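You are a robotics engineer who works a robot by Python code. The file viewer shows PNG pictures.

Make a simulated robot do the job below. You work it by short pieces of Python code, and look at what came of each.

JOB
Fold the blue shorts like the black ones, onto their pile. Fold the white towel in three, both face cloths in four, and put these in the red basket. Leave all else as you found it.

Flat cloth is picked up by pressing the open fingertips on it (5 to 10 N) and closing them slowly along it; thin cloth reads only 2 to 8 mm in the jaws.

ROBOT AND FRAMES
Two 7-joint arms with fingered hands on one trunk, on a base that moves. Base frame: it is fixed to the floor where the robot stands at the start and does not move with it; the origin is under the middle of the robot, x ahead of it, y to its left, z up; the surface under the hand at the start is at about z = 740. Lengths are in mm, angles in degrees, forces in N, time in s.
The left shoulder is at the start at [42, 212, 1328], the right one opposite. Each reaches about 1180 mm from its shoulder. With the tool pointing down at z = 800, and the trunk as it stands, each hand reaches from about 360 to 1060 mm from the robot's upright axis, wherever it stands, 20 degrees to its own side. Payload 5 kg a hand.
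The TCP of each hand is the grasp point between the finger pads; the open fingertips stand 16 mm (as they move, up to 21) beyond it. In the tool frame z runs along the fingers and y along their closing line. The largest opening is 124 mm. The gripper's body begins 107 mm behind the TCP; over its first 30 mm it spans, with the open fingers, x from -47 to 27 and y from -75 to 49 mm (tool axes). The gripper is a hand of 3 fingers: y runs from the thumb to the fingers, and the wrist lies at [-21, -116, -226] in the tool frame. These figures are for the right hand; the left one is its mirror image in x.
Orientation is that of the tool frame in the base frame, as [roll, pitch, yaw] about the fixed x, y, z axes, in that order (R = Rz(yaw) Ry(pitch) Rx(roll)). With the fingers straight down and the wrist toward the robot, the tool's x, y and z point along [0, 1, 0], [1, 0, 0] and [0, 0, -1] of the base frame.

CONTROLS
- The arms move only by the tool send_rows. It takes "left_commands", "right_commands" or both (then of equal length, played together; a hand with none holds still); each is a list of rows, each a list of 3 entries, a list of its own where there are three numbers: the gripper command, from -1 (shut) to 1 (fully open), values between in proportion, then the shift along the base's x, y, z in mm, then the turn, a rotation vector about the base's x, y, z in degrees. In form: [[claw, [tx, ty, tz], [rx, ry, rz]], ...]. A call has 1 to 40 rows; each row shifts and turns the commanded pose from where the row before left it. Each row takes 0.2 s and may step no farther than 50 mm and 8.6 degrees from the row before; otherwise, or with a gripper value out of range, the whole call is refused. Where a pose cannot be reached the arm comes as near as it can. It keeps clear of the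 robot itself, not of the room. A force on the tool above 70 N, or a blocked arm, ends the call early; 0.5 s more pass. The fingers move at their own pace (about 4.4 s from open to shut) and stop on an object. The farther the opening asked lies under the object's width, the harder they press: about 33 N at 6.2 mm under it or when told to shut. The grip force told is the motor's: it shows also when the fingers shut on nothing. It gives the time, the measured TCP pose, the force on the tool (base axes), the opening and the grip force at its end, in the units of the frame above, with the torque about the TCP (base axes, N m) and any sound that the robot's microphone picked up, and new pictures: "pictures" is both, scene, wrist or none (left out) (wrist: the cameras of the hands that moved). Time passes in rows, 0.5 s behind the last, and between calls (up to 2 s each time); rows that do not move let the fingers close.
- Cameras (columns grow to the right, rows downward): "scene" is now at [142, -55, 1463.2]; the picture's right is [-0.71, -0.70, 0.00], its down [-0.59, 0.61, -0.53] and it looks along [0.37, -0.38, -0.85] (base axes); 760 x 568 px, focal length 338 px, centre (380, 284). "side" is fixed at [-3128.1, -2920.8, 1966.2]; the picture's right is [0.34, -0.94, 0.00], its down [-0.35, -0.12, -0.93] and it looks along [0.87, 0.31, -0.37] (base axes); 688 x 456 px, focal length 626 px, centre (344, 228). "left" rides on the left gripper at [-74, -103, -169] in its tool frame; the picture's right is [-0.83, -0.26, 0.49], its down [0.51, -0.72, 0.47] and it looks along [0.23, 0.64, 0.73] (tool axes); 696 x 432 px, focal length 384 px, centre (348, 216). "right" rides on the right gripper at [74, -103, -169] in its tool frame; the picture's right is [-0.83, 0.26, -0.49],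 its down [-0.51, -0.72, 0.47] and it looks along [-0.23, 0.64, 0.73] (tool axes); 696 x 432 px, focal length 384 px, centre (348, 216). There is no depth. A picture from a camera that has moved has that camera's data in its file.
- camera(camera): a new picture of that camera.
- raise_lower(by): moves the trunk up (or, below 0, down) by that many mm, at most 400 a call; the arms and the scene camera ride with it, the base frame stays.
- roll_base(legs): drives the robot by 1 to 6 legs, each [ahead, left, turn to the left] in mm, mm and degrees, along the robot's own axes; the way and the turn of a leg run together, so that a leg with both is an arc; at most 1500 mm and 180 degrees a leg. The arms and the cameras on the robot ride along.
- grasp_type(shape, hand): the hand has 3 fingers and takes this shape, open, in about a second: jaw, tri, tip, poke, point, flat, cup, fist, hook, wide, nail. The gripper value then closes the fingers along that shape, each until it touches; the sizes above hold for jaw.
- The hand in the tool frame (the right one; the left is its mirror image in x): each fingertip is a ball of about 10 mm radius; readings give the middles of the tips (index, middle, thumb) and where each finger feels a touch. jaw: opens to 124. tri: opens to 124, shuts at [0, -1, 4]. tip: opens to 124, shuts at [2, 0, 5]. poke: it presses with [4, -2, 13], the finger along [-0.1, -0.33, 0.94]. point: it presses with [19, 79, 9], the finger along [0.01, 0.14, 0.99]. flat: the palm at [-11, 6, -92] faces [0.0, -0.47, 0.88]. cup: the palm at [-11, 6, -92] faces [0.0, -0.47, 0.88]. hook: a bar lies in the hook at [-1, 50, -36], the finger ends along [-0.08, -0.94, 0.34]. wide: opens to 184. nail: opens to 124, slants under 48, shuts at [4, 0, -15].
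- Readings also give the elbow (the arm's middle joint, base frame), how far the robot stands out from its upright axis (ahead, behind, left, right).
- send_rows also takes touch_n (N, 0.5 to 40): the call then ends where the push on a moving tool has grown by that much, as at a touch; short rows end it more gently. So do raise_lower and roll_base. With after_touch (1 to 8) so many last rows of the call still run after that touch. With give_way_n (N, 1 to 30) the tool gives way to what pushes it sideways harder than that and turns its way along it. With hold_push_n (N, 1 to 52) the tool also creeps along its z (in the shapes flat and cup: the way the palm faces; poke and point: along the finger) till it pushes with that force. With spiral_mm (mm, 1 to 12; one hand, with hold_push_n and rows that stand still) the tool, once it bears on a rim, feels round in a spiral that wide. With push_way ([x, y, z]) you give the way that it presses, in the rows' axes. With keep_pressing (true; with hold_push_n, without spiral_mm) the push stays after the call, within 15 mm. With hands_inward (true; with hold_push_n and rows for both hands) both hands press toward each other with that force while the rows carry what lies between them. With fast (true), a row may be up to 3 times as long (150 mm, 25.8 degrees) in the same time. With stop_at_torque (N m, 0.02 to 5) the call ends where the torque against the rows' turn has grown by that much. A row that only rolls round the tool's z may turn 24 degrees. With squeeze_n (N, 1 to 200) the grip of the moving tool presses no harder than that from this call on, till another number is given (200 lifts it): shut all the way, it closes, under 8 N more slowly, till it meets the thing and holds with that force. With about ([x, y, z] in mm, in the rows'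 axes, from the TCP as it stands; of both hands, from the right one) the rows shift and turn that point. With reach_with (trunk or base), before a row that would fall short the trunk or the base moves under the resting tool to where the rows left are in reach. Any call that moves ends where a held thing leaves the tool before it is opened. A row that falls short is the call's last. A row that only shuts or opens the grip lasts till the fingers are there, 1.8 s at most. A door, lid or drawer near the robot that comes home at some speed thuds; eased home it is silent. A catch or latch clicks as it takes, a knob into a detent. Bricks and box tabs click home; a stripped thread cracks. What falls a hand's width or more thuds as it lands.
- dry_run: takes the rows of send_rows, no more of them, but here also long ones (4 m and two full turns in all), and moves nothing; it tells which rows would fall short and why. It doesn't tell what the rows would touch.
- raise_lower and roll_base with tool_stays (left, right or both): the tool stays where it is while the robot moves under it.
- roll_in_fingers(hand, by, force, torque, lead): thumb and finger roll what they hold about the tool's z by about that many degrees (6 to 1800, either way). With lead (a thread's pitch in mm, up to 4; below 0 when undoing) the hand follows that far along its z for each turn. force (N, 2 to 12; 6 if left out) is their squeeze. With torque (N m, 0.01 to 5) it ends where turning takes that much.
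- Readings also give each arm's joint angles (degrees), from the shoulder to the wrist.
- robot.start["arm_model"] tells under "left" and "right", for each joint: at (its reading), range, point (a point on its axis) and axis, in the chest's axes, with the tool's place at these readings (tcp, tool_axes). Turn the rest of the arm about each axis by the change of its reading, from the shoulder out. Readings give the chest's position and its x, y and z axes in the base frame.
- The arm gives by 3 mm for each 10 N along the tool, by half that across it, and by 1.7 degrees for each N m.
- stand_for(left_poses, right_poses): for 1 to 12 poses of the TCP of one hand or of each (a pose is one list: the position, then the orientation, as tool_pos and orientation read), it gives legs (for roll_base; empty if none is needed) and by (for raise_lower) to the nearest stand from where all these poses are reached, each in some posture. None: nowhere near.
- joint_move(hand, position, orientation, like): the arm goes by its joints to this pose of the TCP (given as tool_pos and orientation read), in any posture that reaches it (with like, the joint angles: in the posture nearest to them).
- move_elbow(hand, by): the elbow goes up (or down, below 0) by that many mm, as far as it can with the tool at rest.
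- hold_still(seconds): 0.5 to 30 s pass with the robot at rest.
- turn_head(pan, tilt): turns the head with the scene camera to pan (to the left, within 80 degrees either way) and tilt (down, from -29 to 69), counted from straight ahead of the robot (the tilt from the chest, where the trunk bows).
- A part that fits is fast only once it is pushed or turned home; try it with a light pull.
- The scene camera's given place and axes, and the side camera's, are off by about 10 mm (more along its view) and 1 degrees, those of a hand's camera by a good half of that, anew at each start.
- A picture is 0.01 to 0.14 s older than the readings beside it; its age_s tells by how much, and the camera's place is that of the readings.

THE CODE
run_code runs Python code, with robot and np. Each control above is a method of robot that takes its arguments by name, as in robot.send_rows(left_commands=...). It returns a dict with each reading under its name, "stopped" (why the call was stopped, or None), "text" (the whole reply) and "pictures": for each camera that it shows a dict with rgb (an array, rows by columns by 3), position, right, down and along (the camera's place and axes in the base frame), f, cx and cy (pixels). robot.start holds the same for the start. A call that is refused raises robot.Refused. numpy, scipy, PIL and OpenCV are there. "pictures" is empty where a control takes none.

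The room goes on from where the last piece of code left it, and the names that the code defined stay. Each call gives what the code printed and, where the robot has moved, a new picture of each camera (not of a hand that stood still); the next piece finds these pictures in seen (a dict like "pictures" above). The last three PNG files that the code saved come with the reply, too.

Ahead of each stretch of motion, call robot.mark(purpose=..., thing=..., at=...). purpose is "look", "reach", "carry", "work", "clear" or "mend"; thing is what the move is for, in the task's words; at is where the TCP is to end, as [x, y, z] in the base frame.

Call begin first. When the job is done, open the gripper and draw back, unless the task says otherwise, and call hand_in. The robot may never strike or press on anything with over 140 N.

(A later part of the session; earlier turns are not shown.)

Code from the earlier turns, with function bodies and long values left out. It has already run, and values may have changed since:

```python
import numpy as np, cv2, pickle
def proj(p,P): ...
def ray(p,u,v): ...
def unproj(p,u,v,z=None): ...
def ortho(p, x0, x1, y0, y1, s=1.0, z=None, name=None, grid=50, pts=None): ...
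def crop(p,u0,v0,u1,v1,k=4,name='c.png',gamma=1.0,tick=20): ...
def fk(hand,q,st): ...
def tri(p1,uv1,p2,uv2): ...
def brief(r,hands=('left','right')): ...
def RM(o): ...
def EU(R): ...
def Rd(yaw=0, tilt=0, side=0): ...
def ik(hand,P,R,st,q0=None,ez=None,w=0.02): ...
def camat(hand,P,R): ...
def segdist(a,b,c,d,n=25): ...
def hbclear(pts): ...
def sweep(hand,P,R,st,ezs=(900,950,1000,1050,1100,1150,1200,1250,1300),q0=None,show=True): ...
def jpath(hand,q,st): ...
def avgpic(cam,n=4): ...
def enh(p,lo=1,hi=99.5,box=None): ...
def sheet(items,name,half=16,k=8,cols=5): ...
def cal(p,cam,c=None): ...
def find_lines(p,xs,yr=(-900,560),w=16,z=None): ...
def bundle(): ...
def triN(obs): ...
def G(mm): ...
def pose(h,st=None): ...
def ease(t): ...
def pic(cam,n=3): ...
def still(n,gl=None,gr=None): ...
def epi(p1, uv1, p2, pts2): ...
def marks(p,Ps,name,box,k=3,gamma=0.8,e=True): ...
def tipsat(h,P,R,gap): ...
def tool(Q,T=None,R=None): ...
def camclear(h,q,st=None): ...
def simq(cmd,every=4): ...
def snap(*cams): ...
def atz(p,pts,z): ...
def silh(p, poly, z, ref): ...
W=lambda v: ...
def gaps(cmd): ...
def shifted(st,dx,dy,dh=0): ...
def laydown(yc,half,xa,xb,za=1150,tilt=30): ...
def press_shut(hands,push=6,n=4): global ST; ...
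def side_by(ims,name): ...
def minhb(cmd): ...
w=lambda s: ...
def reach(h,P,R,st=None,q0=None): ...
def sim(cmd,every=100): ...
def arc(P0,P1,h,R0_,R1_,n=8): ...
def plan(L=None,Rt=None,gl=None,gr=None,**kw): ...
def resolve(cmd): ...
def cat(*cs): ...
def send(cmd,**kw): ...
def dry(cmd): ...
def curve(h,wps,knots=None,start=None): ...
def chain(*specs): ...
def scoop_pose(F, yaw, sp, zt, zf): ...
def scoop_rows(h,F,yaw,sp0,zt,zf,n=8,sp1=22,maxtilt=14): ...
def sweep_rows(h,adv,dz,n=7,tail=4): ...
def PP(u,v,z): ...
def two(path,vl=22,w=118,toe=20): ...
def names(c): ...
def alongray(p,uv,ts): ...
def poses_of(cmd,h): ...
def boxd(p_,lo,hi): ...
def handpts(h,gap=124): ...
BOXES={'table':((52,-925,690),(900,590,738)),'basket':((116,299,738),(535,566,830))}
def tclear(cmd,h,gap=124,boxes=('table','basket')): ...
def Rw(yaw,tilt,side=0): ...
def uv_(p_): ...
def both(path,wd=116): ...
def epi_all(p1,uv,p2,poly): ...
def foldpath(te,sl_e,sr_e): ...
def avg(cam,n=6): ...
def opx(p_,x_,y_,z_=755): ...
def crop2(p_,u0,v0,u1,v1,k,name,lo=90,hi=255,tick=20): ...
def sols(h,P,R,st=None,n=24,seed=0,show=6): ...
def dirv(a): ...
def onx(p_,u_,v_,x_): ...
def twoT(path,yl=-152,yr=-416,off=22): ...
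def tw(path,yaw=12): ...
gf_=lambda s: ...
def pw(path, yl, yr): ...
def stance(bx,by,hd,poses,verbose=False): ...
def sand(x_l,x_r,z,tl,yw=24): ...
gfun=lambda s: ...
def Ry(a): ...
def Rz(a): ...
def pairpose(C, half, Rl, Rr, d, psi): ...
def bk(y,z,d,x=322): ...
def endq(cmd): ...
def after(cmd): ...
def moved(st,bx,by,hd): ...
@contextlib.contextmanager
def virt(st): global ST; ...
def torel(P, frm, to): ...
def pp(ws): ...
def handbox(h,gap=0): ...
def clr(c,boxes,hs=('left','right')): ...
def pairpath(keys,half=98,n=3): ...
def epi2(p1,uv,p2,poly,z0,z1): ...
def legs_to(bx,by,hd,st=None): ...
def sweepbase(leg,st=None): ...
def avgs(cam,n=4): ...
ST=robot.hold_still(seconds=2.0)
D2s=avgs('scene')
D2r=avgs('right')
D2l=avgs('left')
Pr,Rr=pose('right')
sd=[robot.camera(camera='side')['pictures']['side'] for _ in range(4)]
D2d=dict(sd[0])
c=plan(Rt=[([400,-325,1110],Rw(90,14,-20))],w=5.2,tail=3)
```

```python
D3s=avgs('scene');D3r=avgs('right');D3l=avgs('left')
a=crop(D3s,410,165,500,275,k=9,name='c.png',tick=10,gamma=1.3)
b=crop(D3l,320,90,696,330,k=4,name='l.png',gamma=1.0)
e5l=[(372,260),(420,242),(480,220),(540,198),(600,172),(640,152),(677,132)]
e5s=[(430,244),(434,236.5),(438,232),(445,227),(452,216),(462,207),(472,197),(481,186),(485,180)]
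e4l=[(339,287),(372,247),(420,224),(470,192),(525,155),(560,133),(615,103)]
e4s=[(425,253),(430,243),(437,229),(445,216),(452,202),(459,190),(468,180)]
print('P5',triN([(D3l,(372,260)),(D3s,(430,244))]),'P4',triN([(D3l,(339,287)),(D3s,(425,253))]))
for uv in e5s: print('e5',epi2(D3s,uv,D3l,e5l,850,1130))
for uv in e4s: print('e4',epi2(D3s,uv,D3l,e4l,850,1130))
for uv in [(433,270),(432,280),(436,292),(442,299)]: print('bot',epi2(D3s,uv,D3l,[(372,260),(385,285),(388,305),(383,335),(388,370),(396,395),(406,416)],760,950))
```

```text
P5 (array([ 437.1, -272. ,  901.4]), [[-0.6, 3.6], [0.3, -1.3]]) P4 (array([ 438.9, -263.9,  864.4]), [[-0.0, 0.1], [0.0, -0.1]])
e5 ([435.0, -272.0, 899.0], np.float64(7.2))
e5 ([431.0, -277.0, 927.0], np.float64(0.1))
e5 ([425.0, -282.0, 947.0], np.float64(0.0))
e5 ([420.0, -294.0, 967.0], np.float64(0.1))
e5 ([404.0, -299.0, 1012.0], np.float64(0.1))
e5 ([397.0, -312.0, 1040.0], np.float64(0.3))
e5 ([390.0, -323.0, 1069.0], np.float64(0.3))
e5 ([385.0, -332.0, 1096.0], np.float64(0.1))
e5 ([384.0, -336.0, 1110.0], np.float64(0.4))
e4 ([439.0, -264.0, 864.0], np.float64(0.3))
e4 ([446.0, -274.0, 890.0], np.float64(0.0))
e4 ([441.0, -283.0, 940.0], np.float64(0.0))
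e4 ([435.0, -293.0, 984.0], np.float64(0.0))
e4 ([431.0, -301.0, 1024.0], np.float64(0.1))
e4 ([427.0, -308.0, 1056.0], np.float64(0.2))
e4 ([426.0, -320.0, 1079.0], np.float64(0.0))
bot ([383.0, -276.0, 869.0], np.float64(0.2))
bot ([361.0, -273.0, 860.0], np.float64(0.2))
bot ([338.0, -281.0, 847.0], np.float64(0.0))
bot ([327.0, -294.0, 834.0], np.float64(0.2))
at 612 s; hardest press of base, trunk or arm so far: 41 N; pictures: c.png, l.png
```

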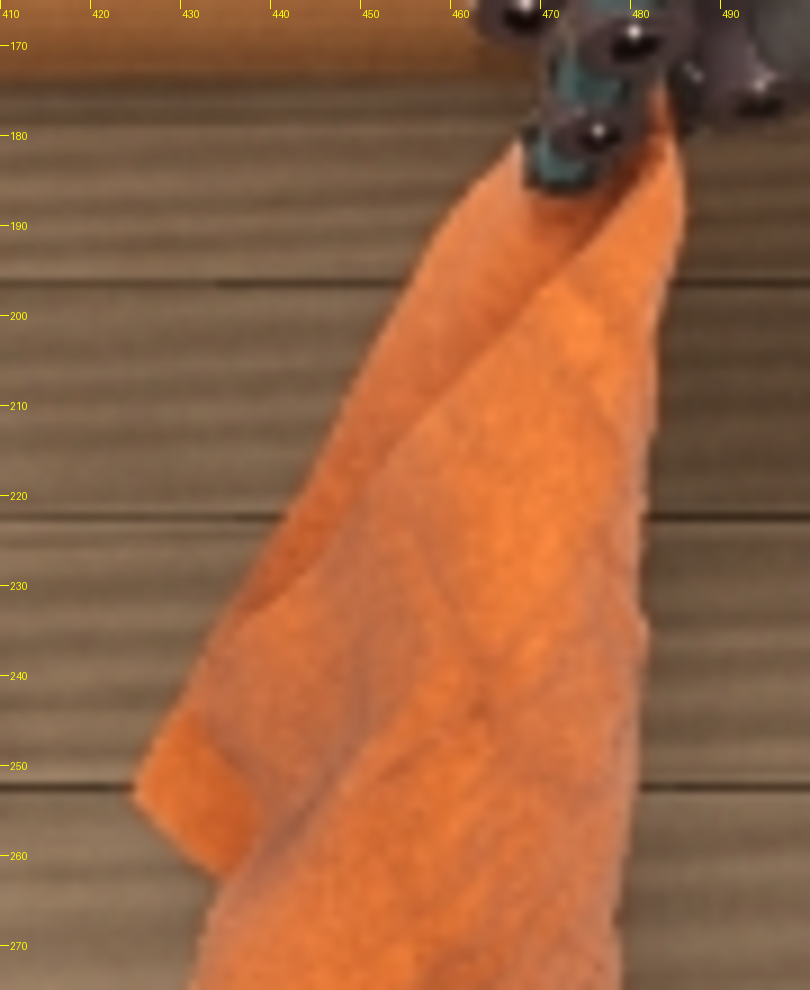

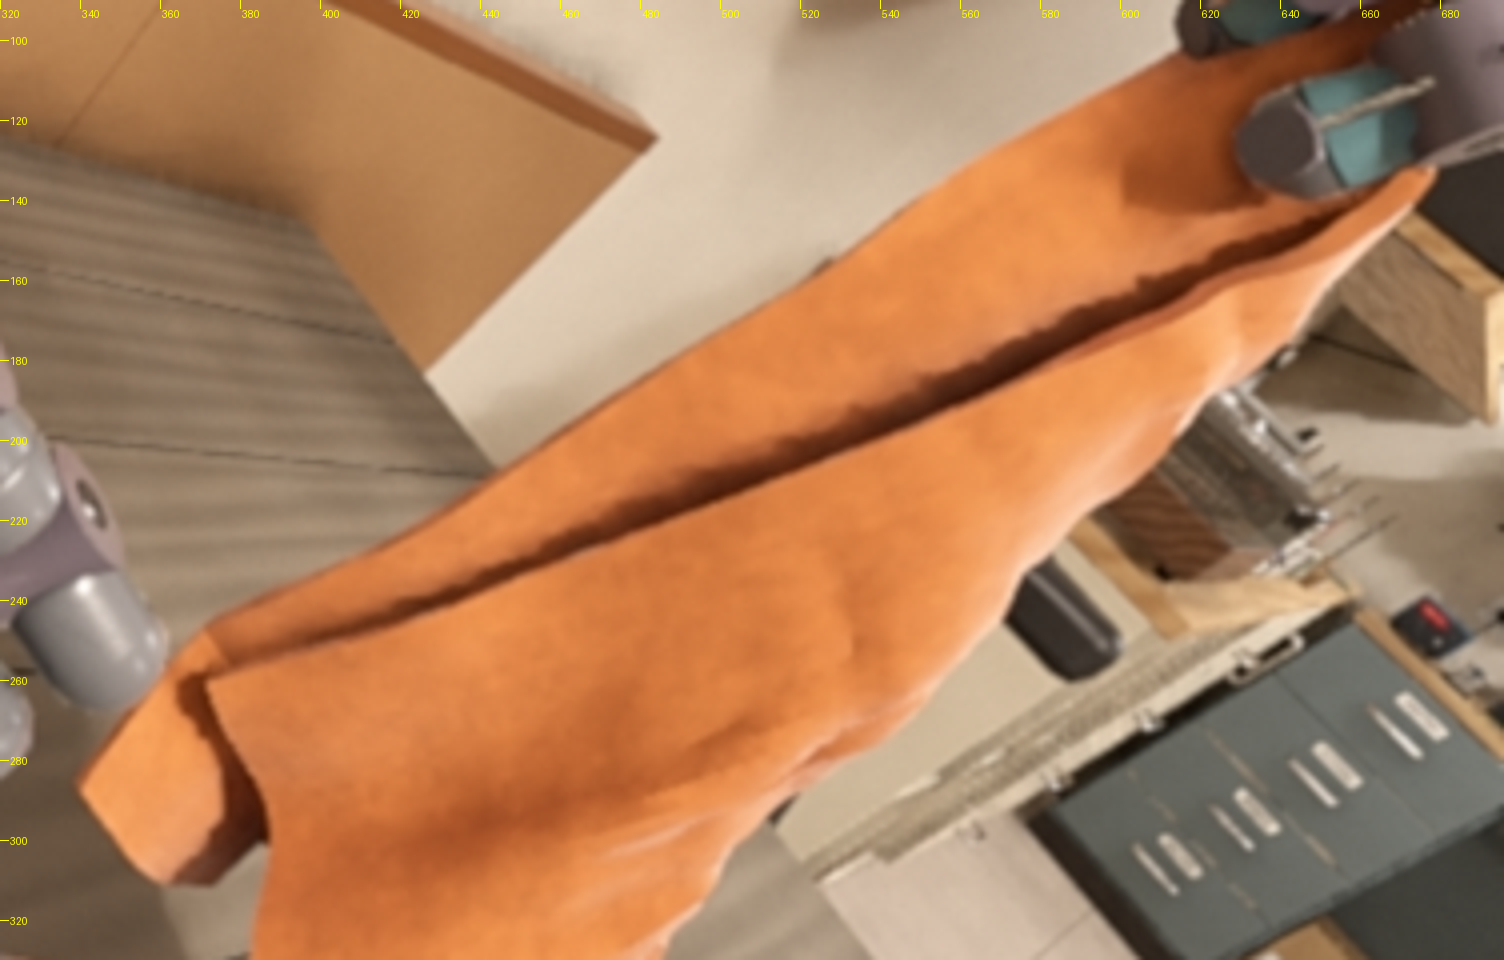

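```python
b4l=[(339,287),(349,299),(358,309),(372,311),(386,300)]
pts=[]
for uv in [(425,253),(428,256.5),(431,259),(434,262)]:
    r_=epi2(D3s,uv,D3l,b4l,800,900);print('b4',r_,proj(D3l,np.array(r_[0]))[0].round());pts.append(r_[0])
for uv in [(427.5,248),(430,243)]:
    r_=epi2(D3s,uv,D3l,e4l,800,950);print('e4',r_,proj(D3l,np.array(r_[0]))[0].round())
a=crop(D3l,325,225,415,335,k=9,name='l.png',tick=10,gamma=1.3)
b=crop(D3s,415,230,450,275,k=22,name='c.png',tick=5,gamma=1.5)
side_by([a,b],'c.png')
Pl,Rl=pose('left')
print([proj(D3s,Pl+Rl@np.array(t))[0].round(1) for t in ST['left_fingertips']],[proj(D3l,Pl+Rl@np.array(t))[0].round(1) for t in ST['left_fingertips']])
```

```text
b4 ([439.0, -264.0, 864.0], np.float64(0.1)) [339. 287.]
b4 ([403.0, -264.0, 892.0], np.float64(0.0)) [380. 306.]
b4 ([426.0, -278.0, 858.0], np.float64(0.0)) [352. 301.]
b4 ([418.0, -284.0, 855.0], np.float64(0.0)) [359. 309.]
e4 ([443.0, -269.0, 878.0], np.float64(0.0)) [350. 274.]
e4 ([446.0, -274.0, 890.0], np.float64(0.0)) [360. 263.]
[array([390.7, 233.5]), array([387., 240.]), array([381.2, 255.7])] [array([343.8, 250.8]), array([312. , 270.3]), array([360.5, 352.7])]
at 612 s; hardest press of base, trunk or arm so far: 41 N; pictures: l.png, c.png
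```

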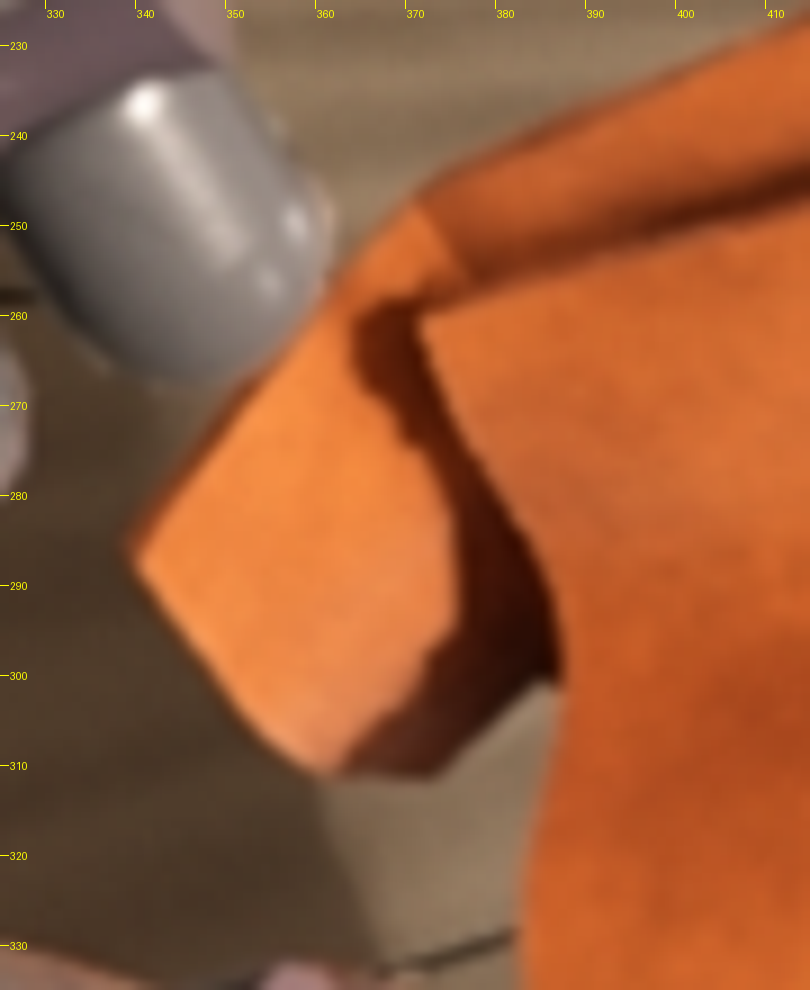

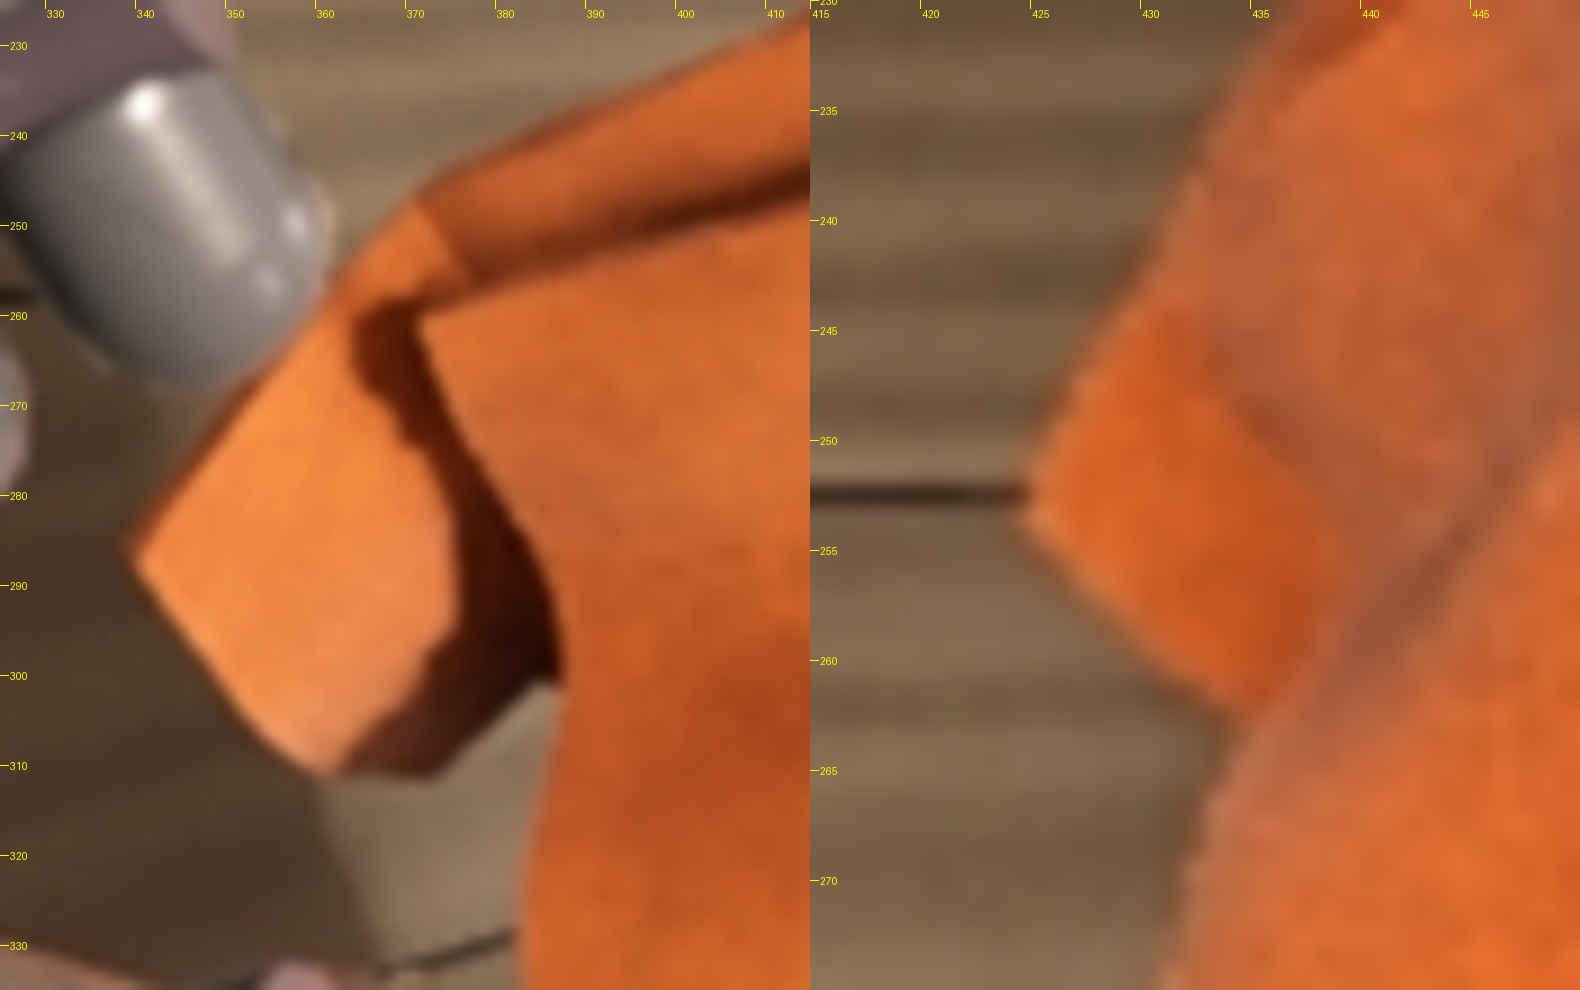

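```python
Rq=Rw(-28,-8,-86)
Gp=np.array([430,-281,871.])
Tq=Gp+Rq@np.array([0,5,-4.])
pre=Tq-42*Rq[:,2]
print(Tq,pre)
c=plan(L=[([425,-200,905],Rw(-24,-4,-78)),(pre,Rq)],gl=G(28),v=26)
if sim(c):
    print(clr(c,[BOXES[k] for k in ('pile','table')]) if False else '')
    robot.mark(purpose='reach',thing='orange face cloth',at=pre.round().tolist())
    send(c)
    D4s=avgs('scene');D4l=avgs('left')
    a=crop(D4l,280,180,480,400,k=4,name='l.png',tick=20,gamma=1.1)
    b=crop(D4s,385,215,455,285,k=12,name='c.png',tick=10,gamma=1.3)
    side_by([a,b],'c.png')
```

```text
[ 436.27937327 -279.81955732  870.58044493] [ 456.30916518 -243.01751758  873.48170449]
   left 6 [ 456. -243.  873.] [ 59.  24. -57.  64. 137. -49.  -5.] elb [  85.  216. 1000.]
  rows 7 {'err': 0, 'hb': 243, 'arms': 183, 'cam': 68, 'low': 88}

t 614.1 stopped: None | base [-271.0, -161.4, -0.2] chest [-247.2, -157.4, 1332.8]
  left pos [456.0, -242.5, 873.8] ori [-118.0, 81.3, 123.7] F [0.2, 1.3, 0.1] gap 25.5 gf 0.1 elb [85.1, 216.0, 999.9] q [58.7, 23.5, -57.0, 63.9, 136.9, -48.8, -5.3]
  > left joints allow a turn about the tool's z of: [50.0, -120.0]
  > hardest press of base, trunk or arm so far: 41 N
  > stops so far: 1
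at 615 s; hardest press of base, trunk or arm so far: 41 N; pictures: scene, left, side, l.png, c.png
```

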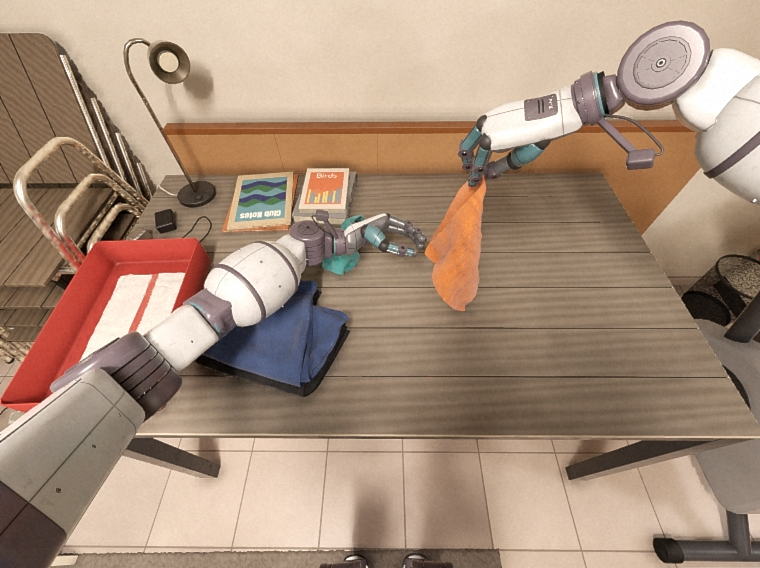

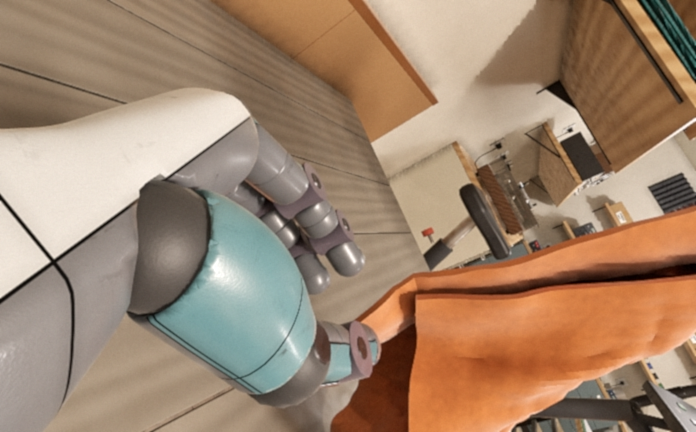

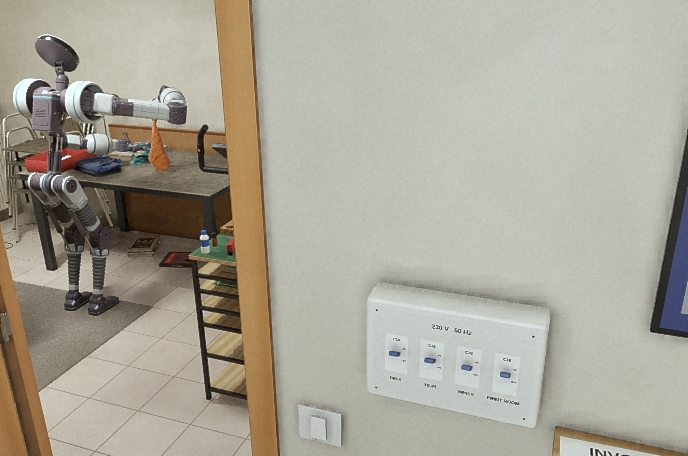

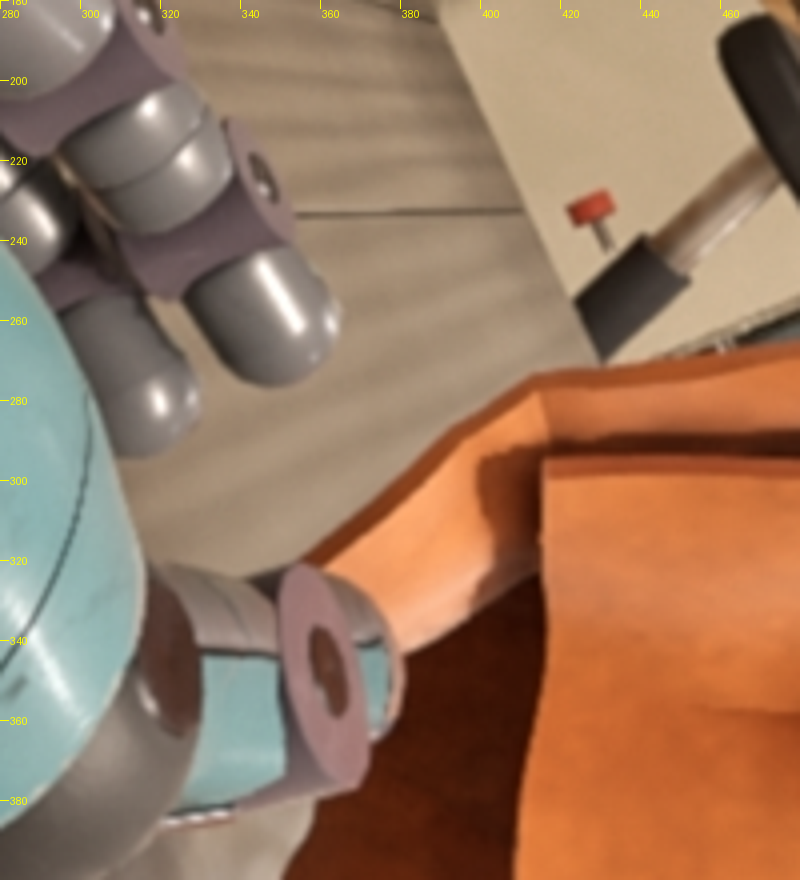

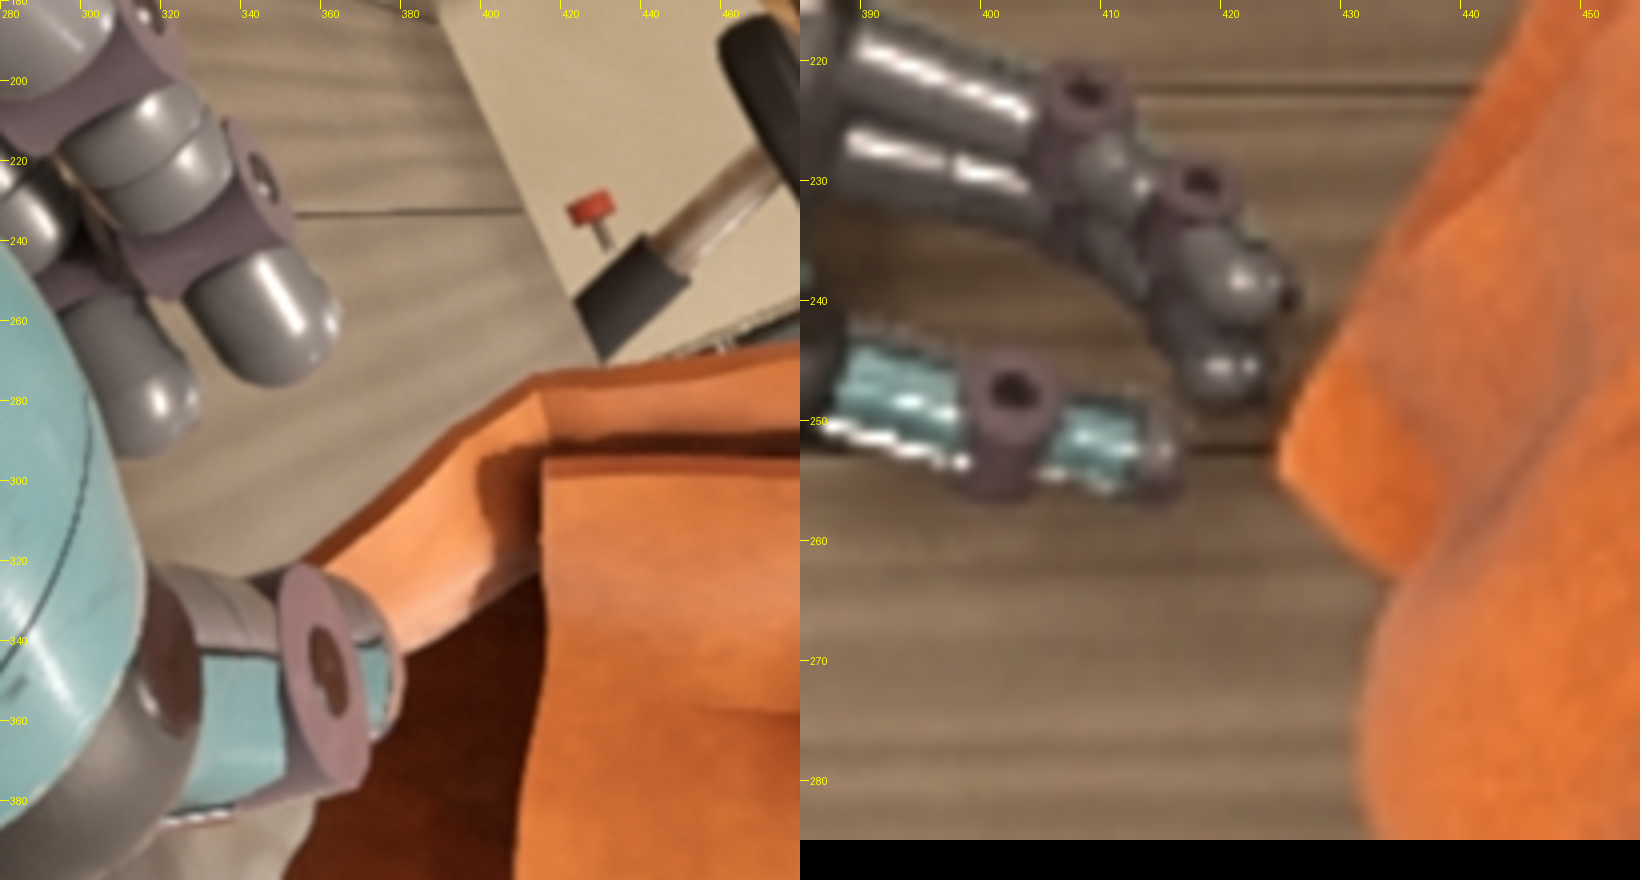

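```python
Pl,Rl=pose('left')
tl=lambda q:(Rl.T@(np.array(q)-Pl)).round()
q=triN([(D4l,(416,295)),(D3l,(372,260)),(D4s,(430.5,244))]);print('P5',q,tl(q[0]))
q=triN([(D4l,(413.5,275)),(D3l,(372,247))]);print('crease',q,tl(q[0]))
for q in ([439,-264,864],[443,-269,878],[446,-274,890],[426,-278,858],[418,-284,855]): print(q,proj(D4l,np.array(q,float))[0].round(),tl(q))
e=[(330,343),(355,321),(375,305),(392,290),(413,275)]
for uv in [(339,287),(350,273),(360,260)]:
    r_=epi2(D3l,uv,D4l,e,830,920);print(r_,tl(r_[0]))
for uv in [(425,253),(427.5,248)]:
    r_=epi2(D4s,uv,D4l,e,830,920);print(r_,tl(r_[0]))
for uv in [(383,284),(388,302)]:
    r_=epi2(D3l,uv,D4l,[(416,295),(416,320),(416,345),(411,370),(408,400),(408,430)],830,920);print('P5 bot',r_,tl(r_[0]))
print(ST['left_fingertips'])
```

```text
P5 (array([ 438.8, -273.7,  901. ]), [[-1.0, 3.8], [-0.8, 2.1], [0.5, -1.8]]) [-29.  -4.  34.]
crease (array([ 451.7, -282.4,  903.9]), [[0.5, -0.8], [-0.2, 0.6]]) [-34.  11.  35.]
[439, -264, 864] [355. 324.] [ 8. -4. 28.]
[443, -269, 878] [375. 308.] [-6.  0. 29.]
[446, -274, 890] [393. 294.] [-19.   4.  31.]
[426, -278, 858] [364. 342.] [14. -8. 47.]
[418, -284, 855] [369. 353.] [ 17. -11.  56.]
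([440.0, -266.0, 862.0], np.float64(0.1)) [10. -1. 29.]
([444.0, -271.0, 878.0], np.float64(0.3)) [-7.  2. 30.]
([448.0, -276.0, 890.0], np.float64(0.2)) [-20.   6.  32.]
([440.0, -264.0, 863.0], np.float64(0.1)) [ 9. -3. 27.]
([444.0, -269.0, 876.0], np.float64(0.5)) [-5.  2. 29.]
P5 bot ([422.0, -289.0, 889.0], np.float64(0.2)) [-18. -10.  56.]
P5 bot ([408.0, -294.0, 880.0], np.float64(0.3)) [ -9. -19.  68.]
[[-8.6, 23.0, 4.1], [16.2, 24.2, 5.5], [0.7, -23.9, 4.0]]
at 615 s; hardest press of base, trunk or arm so far: 41 N; pictures: none, as the robot has not moved
```

```python
T1=Pl+Rl@np.array([-5,-1,45.])
robot.mark(purpose='reach',thing='orange face cloth',at=T1.round().tolist())
send(plan(L=[(T1,Rl)],v=14))
D5s=avgs('scene');D5l=avgs('left')
a=crop(D5l,280,180,480,400,k=4,name='l.png',tick=20,gamma=1.1)
b=crop(D5s,390,215,460,285,k=12,name='c.png',tick=10,gamma=1.3)
side_by([a,b],'c.png')
```

```text
t 616.0 stopped: None | base [-271.0, -161.4, -0.2] chest [-246.8, -157.8, 1332.8]
  left pos [434.7, -282.8, 875.0] ori [-118.1, 81.2, 123.7] F [-0.1, 1.3, 0.1] gap 25.5 gf 0.0 elb [79.0, 208.0, 991.1] q [57.4, 22.5, -58.0, 68.2, 134.4, -44.2, -3.0]
  > left joints allow a turn about the tool's z of: [60.0, -130.0]
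  > hardest press of base, trunk or arm so far: 41 N
  > stops so far: 1
at 616 s; hardest press of base, trunk or arm so far: 41 N; pictures: scene, left, side, l.png, c.png
```

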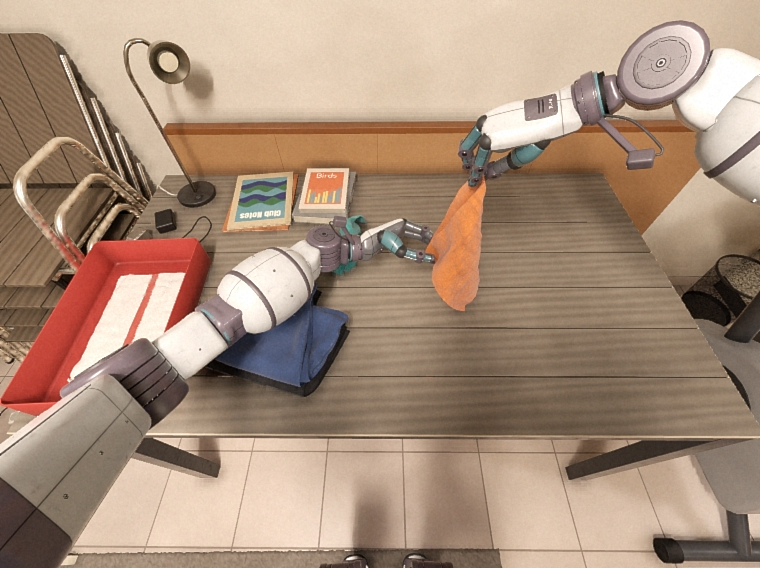

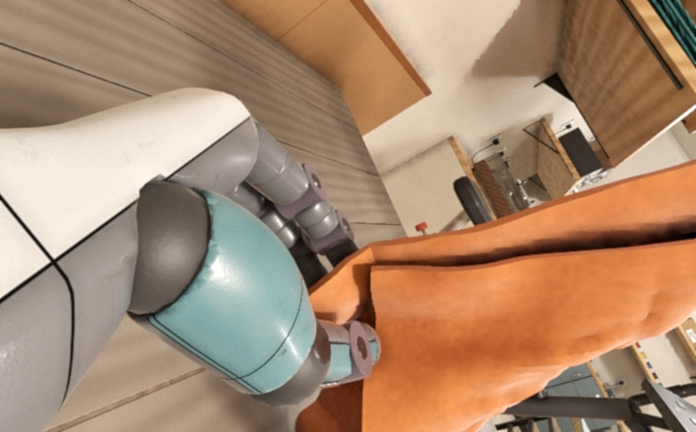

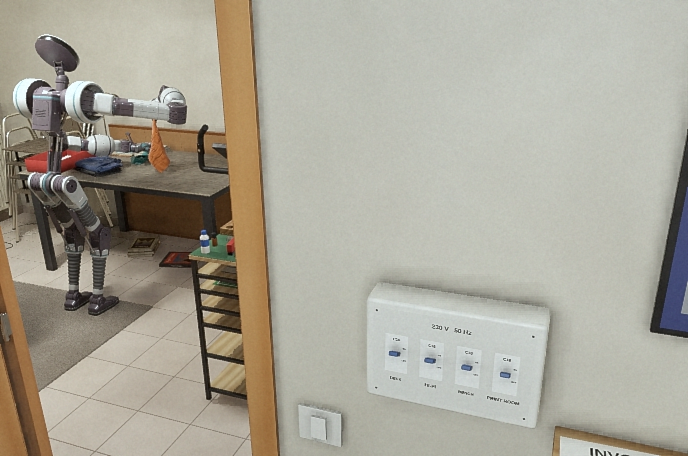

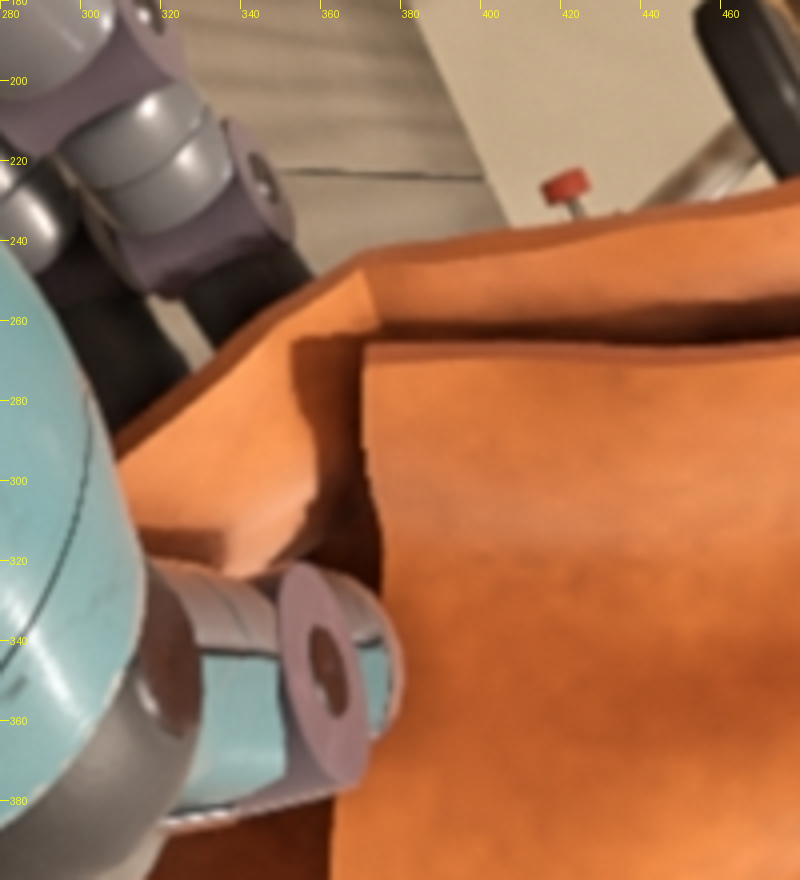

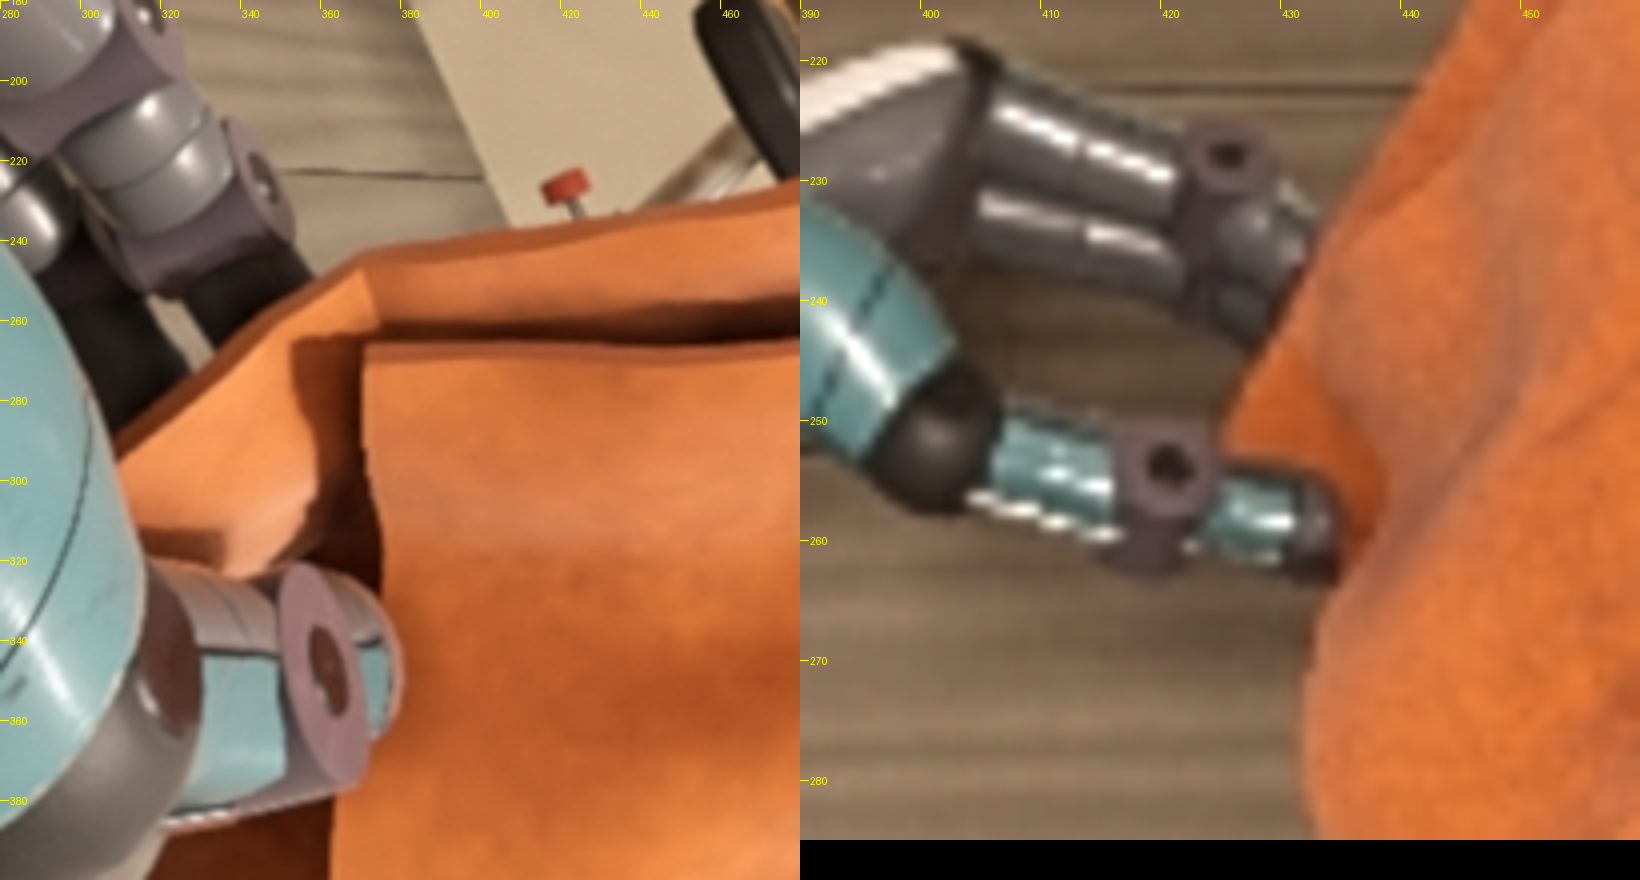

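```python
robot.mark(purpose='reach',thing='orange face cloth',at=[435,-283,875])
send({'left_commands':[[-1,[0,0,0],[0,0,0]]]})
print(ST['left_fingertips'])
D6s,D6l=snap('scene','left')
a=crop(D6l,280,180,480,400,k=4,name='l.png',tick=20,gamma=1.1)
b=crop(D6s,390,215,460,285,k=12,name='c.png',tick=10,gamma=1.3)
side_by([a,b],'c.png')
print([ (j['range']) for j in robot.start['arm_model']['right']['joints']] if 'joints' in robot.start['arm_model']['right'] else robot.start['arm_model']['right'].keys())
for e_ in (0,20,35):
  print('edge dir',e_)
  C=np.array([400,-370,1060.]);d=np.r_[np.cos(np.radians(e_)),np.sin(np.radians(e_)),0];nrm=np.array([-d[1],d[0],0])
  q=None;ql=None
  for dz,dn,t in ((0,0,0),(-180,-110,10),(-270,0,-40)):
    q=reach('right',C-119*d+[0,0,dz]+dn*nrm,Rw(90+e_,t,-65),q0=q)
    ql=reach('left',C+119*d+[0,0,dz]+dn*nrm,Rw(-90+e_,-t,-5),q0=ql)
```

```text
t 618.1 stopped: None | base [-271.0, -161.4, -0.2] chest [-246.8, -157.6, 1332.8]
  left pos [434.9, -282.5, 875.0] ori [-118.1, 81.2, 123.7] F [-0.1, 1.3, 0.2] gap 0.0 gf 33.4 elb [79.0, 208.0, 991.1] q [57.4, 22.5, -57.9, 68.1, 134.4, -44.2, -3.0]
  > left joints allow a turn about the tool's z of: [60.0, -130.0]
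  > hardest press of base, trunk or arm so far: 41 N
  > stops so far: 1
[[-8.9, 4.5, 6.0], [13.9, 1.3, 3.9], [-1.0, -11.1, 5.4]]
dict_keys(['at', 'range', 'point', 'axis', 'slides', 'tcp', 'tool_axes'])
edge dir 0
   right [ 281. -370. 1060.] [  9.  60.  -6. 142.  47. -35. -61.] err 0.0 0.0 elb [-230. -783. 1083.] wr [  86. -486. 1175.] cam 58 hb 255
   left [ 519. -370. 1060.] [ 98.   5. -78.  56. 104. -69. -43.] err 0.0 0.0 elb [ 248.   60. 1258.] wr [ 560. -254. 1283.] cam 50 hb 981
   right [ 281. -480.  880.] [  -6.   32.   13.  119.   95.  -43. -129.] err 0.0 0.0 elb [-356. -628.  943.] wr [  86. -614.  973.] cam 57 hb 373
   left [ 519. -480.  880.] [ 93. -22. -90.  14. 107. -66. -59.] err 8.5 0.7 elb [ 186. -164. 1217.] wr [ 550. -399. 1121.] cam 44 hb 840
   right [ 281. -370.  790.] [  -1.    8.   -3.  125.   17.  -57. -128.] err 0.0 0.0 elb [-346. -437.  866.] wr [  86. -385.  952.] cam 58 hb 587
   left [ 519. -370.  790.] [  75.   -6.  -59.   15.  133.  -70. -107.] err 0.0 0.0 elb [ 180.  -26. 1085.] wr [ 560. -138.  886.] cam 47 hb 1000
edge dir 20
   right [ 288. -411. 1060.] [  67.   89.  -71.  130.  150.  -17. -154.] err 0.0 0.0 elb [-189. -847. 1306.] wr [ 144. -586. 1175.] cam 96 hb 222
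   left [ 512. -329. 1060.] [ 98.  15. -79.  73.  92. -60. -15.] err 0.0 0.0 elb [ 239.  142. 1252.] wr [ 511. -206. 1283.] cam 58 hb 988
   right [ 326. -514.  880.] [  14.   69.  -22.  101.  155.  -42. -171.] err 0.0 0.0 elb [-210. -810. 1138.] wr [ 188. -707.  973.] cam 97 hb 210
   left [ 549. -433.  880.] [ 91. -12. -83.  29.  91. -60. -33.] err 0.0 0.0 elb [ 215.  -85. 1199.] wr [ 562. -348. 1120.] cam 57 hb 901
   right [ 288. -411.  790.] [   1.   36.   -8.  121.   48.  -47. -136.] err 0.0 0.0 elb [-304. -650.  945.] wr [ 110. -492.  952.] cam 57 hb 396
   left [ 512. -329.  790.] [ 56.  10. -45.  58. 110. -43. -82.] err 0.0 0.0 elb [ 86. 108. 967.] wr [471. -97. 886.] cam 58 hb 1059
edge dir 35
   right [ 303. -438. 1060.] [  64.   85.  -64.  118.  155.  -41. -163.] err 0.0 0.0 elb [-170. -844. 1290.] wr [ 209. -645. 1175.] cam 91 hb 205
   left [ 497. -302. 1060.] [ 95.  21. -77.  84.  78. -60.   8.] err 0.0 0.0 elb [ 225.  187. 1237.] wr [ 465. -183. 1283.] cam 75 hb 980
   right [ 366. -528.  880.] [  38.   66.  -41.   85.  152.  -63. -171.] err 0.0 0.0 elb [-129. -796. 1131.] wr [ 282. -750.  973.] cam 87 hb 202
   left [ 561. -392.  880.] [ 89.  -3. -81.  43.  79. -58.  -9.] err 0.0 0.0 elb [ 226.  -12. 1181.] wr [ 551. -307. 1120.] cam 57 hb 932
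   right [ 303. -438.  790.] [  21.   66.  -38.  113.   80.  -26. -150.] err 0.0 0.0 elb [-191. -796. 1111.] wr [ 151. -563.  952.] cam 90 hb 225
   left [ 497. -302.  790.] [ 48.  15. -45.  74.  95. -25. -63.] err 0.0 0.0 elb [ 31. 156. 935.] wr [398. -88. 886.] cam 64 hb 1034
at 619 s; hardest press of base, trunk or arm so far: 41 N; pictures: scene, left, side, l.png, c.png
```

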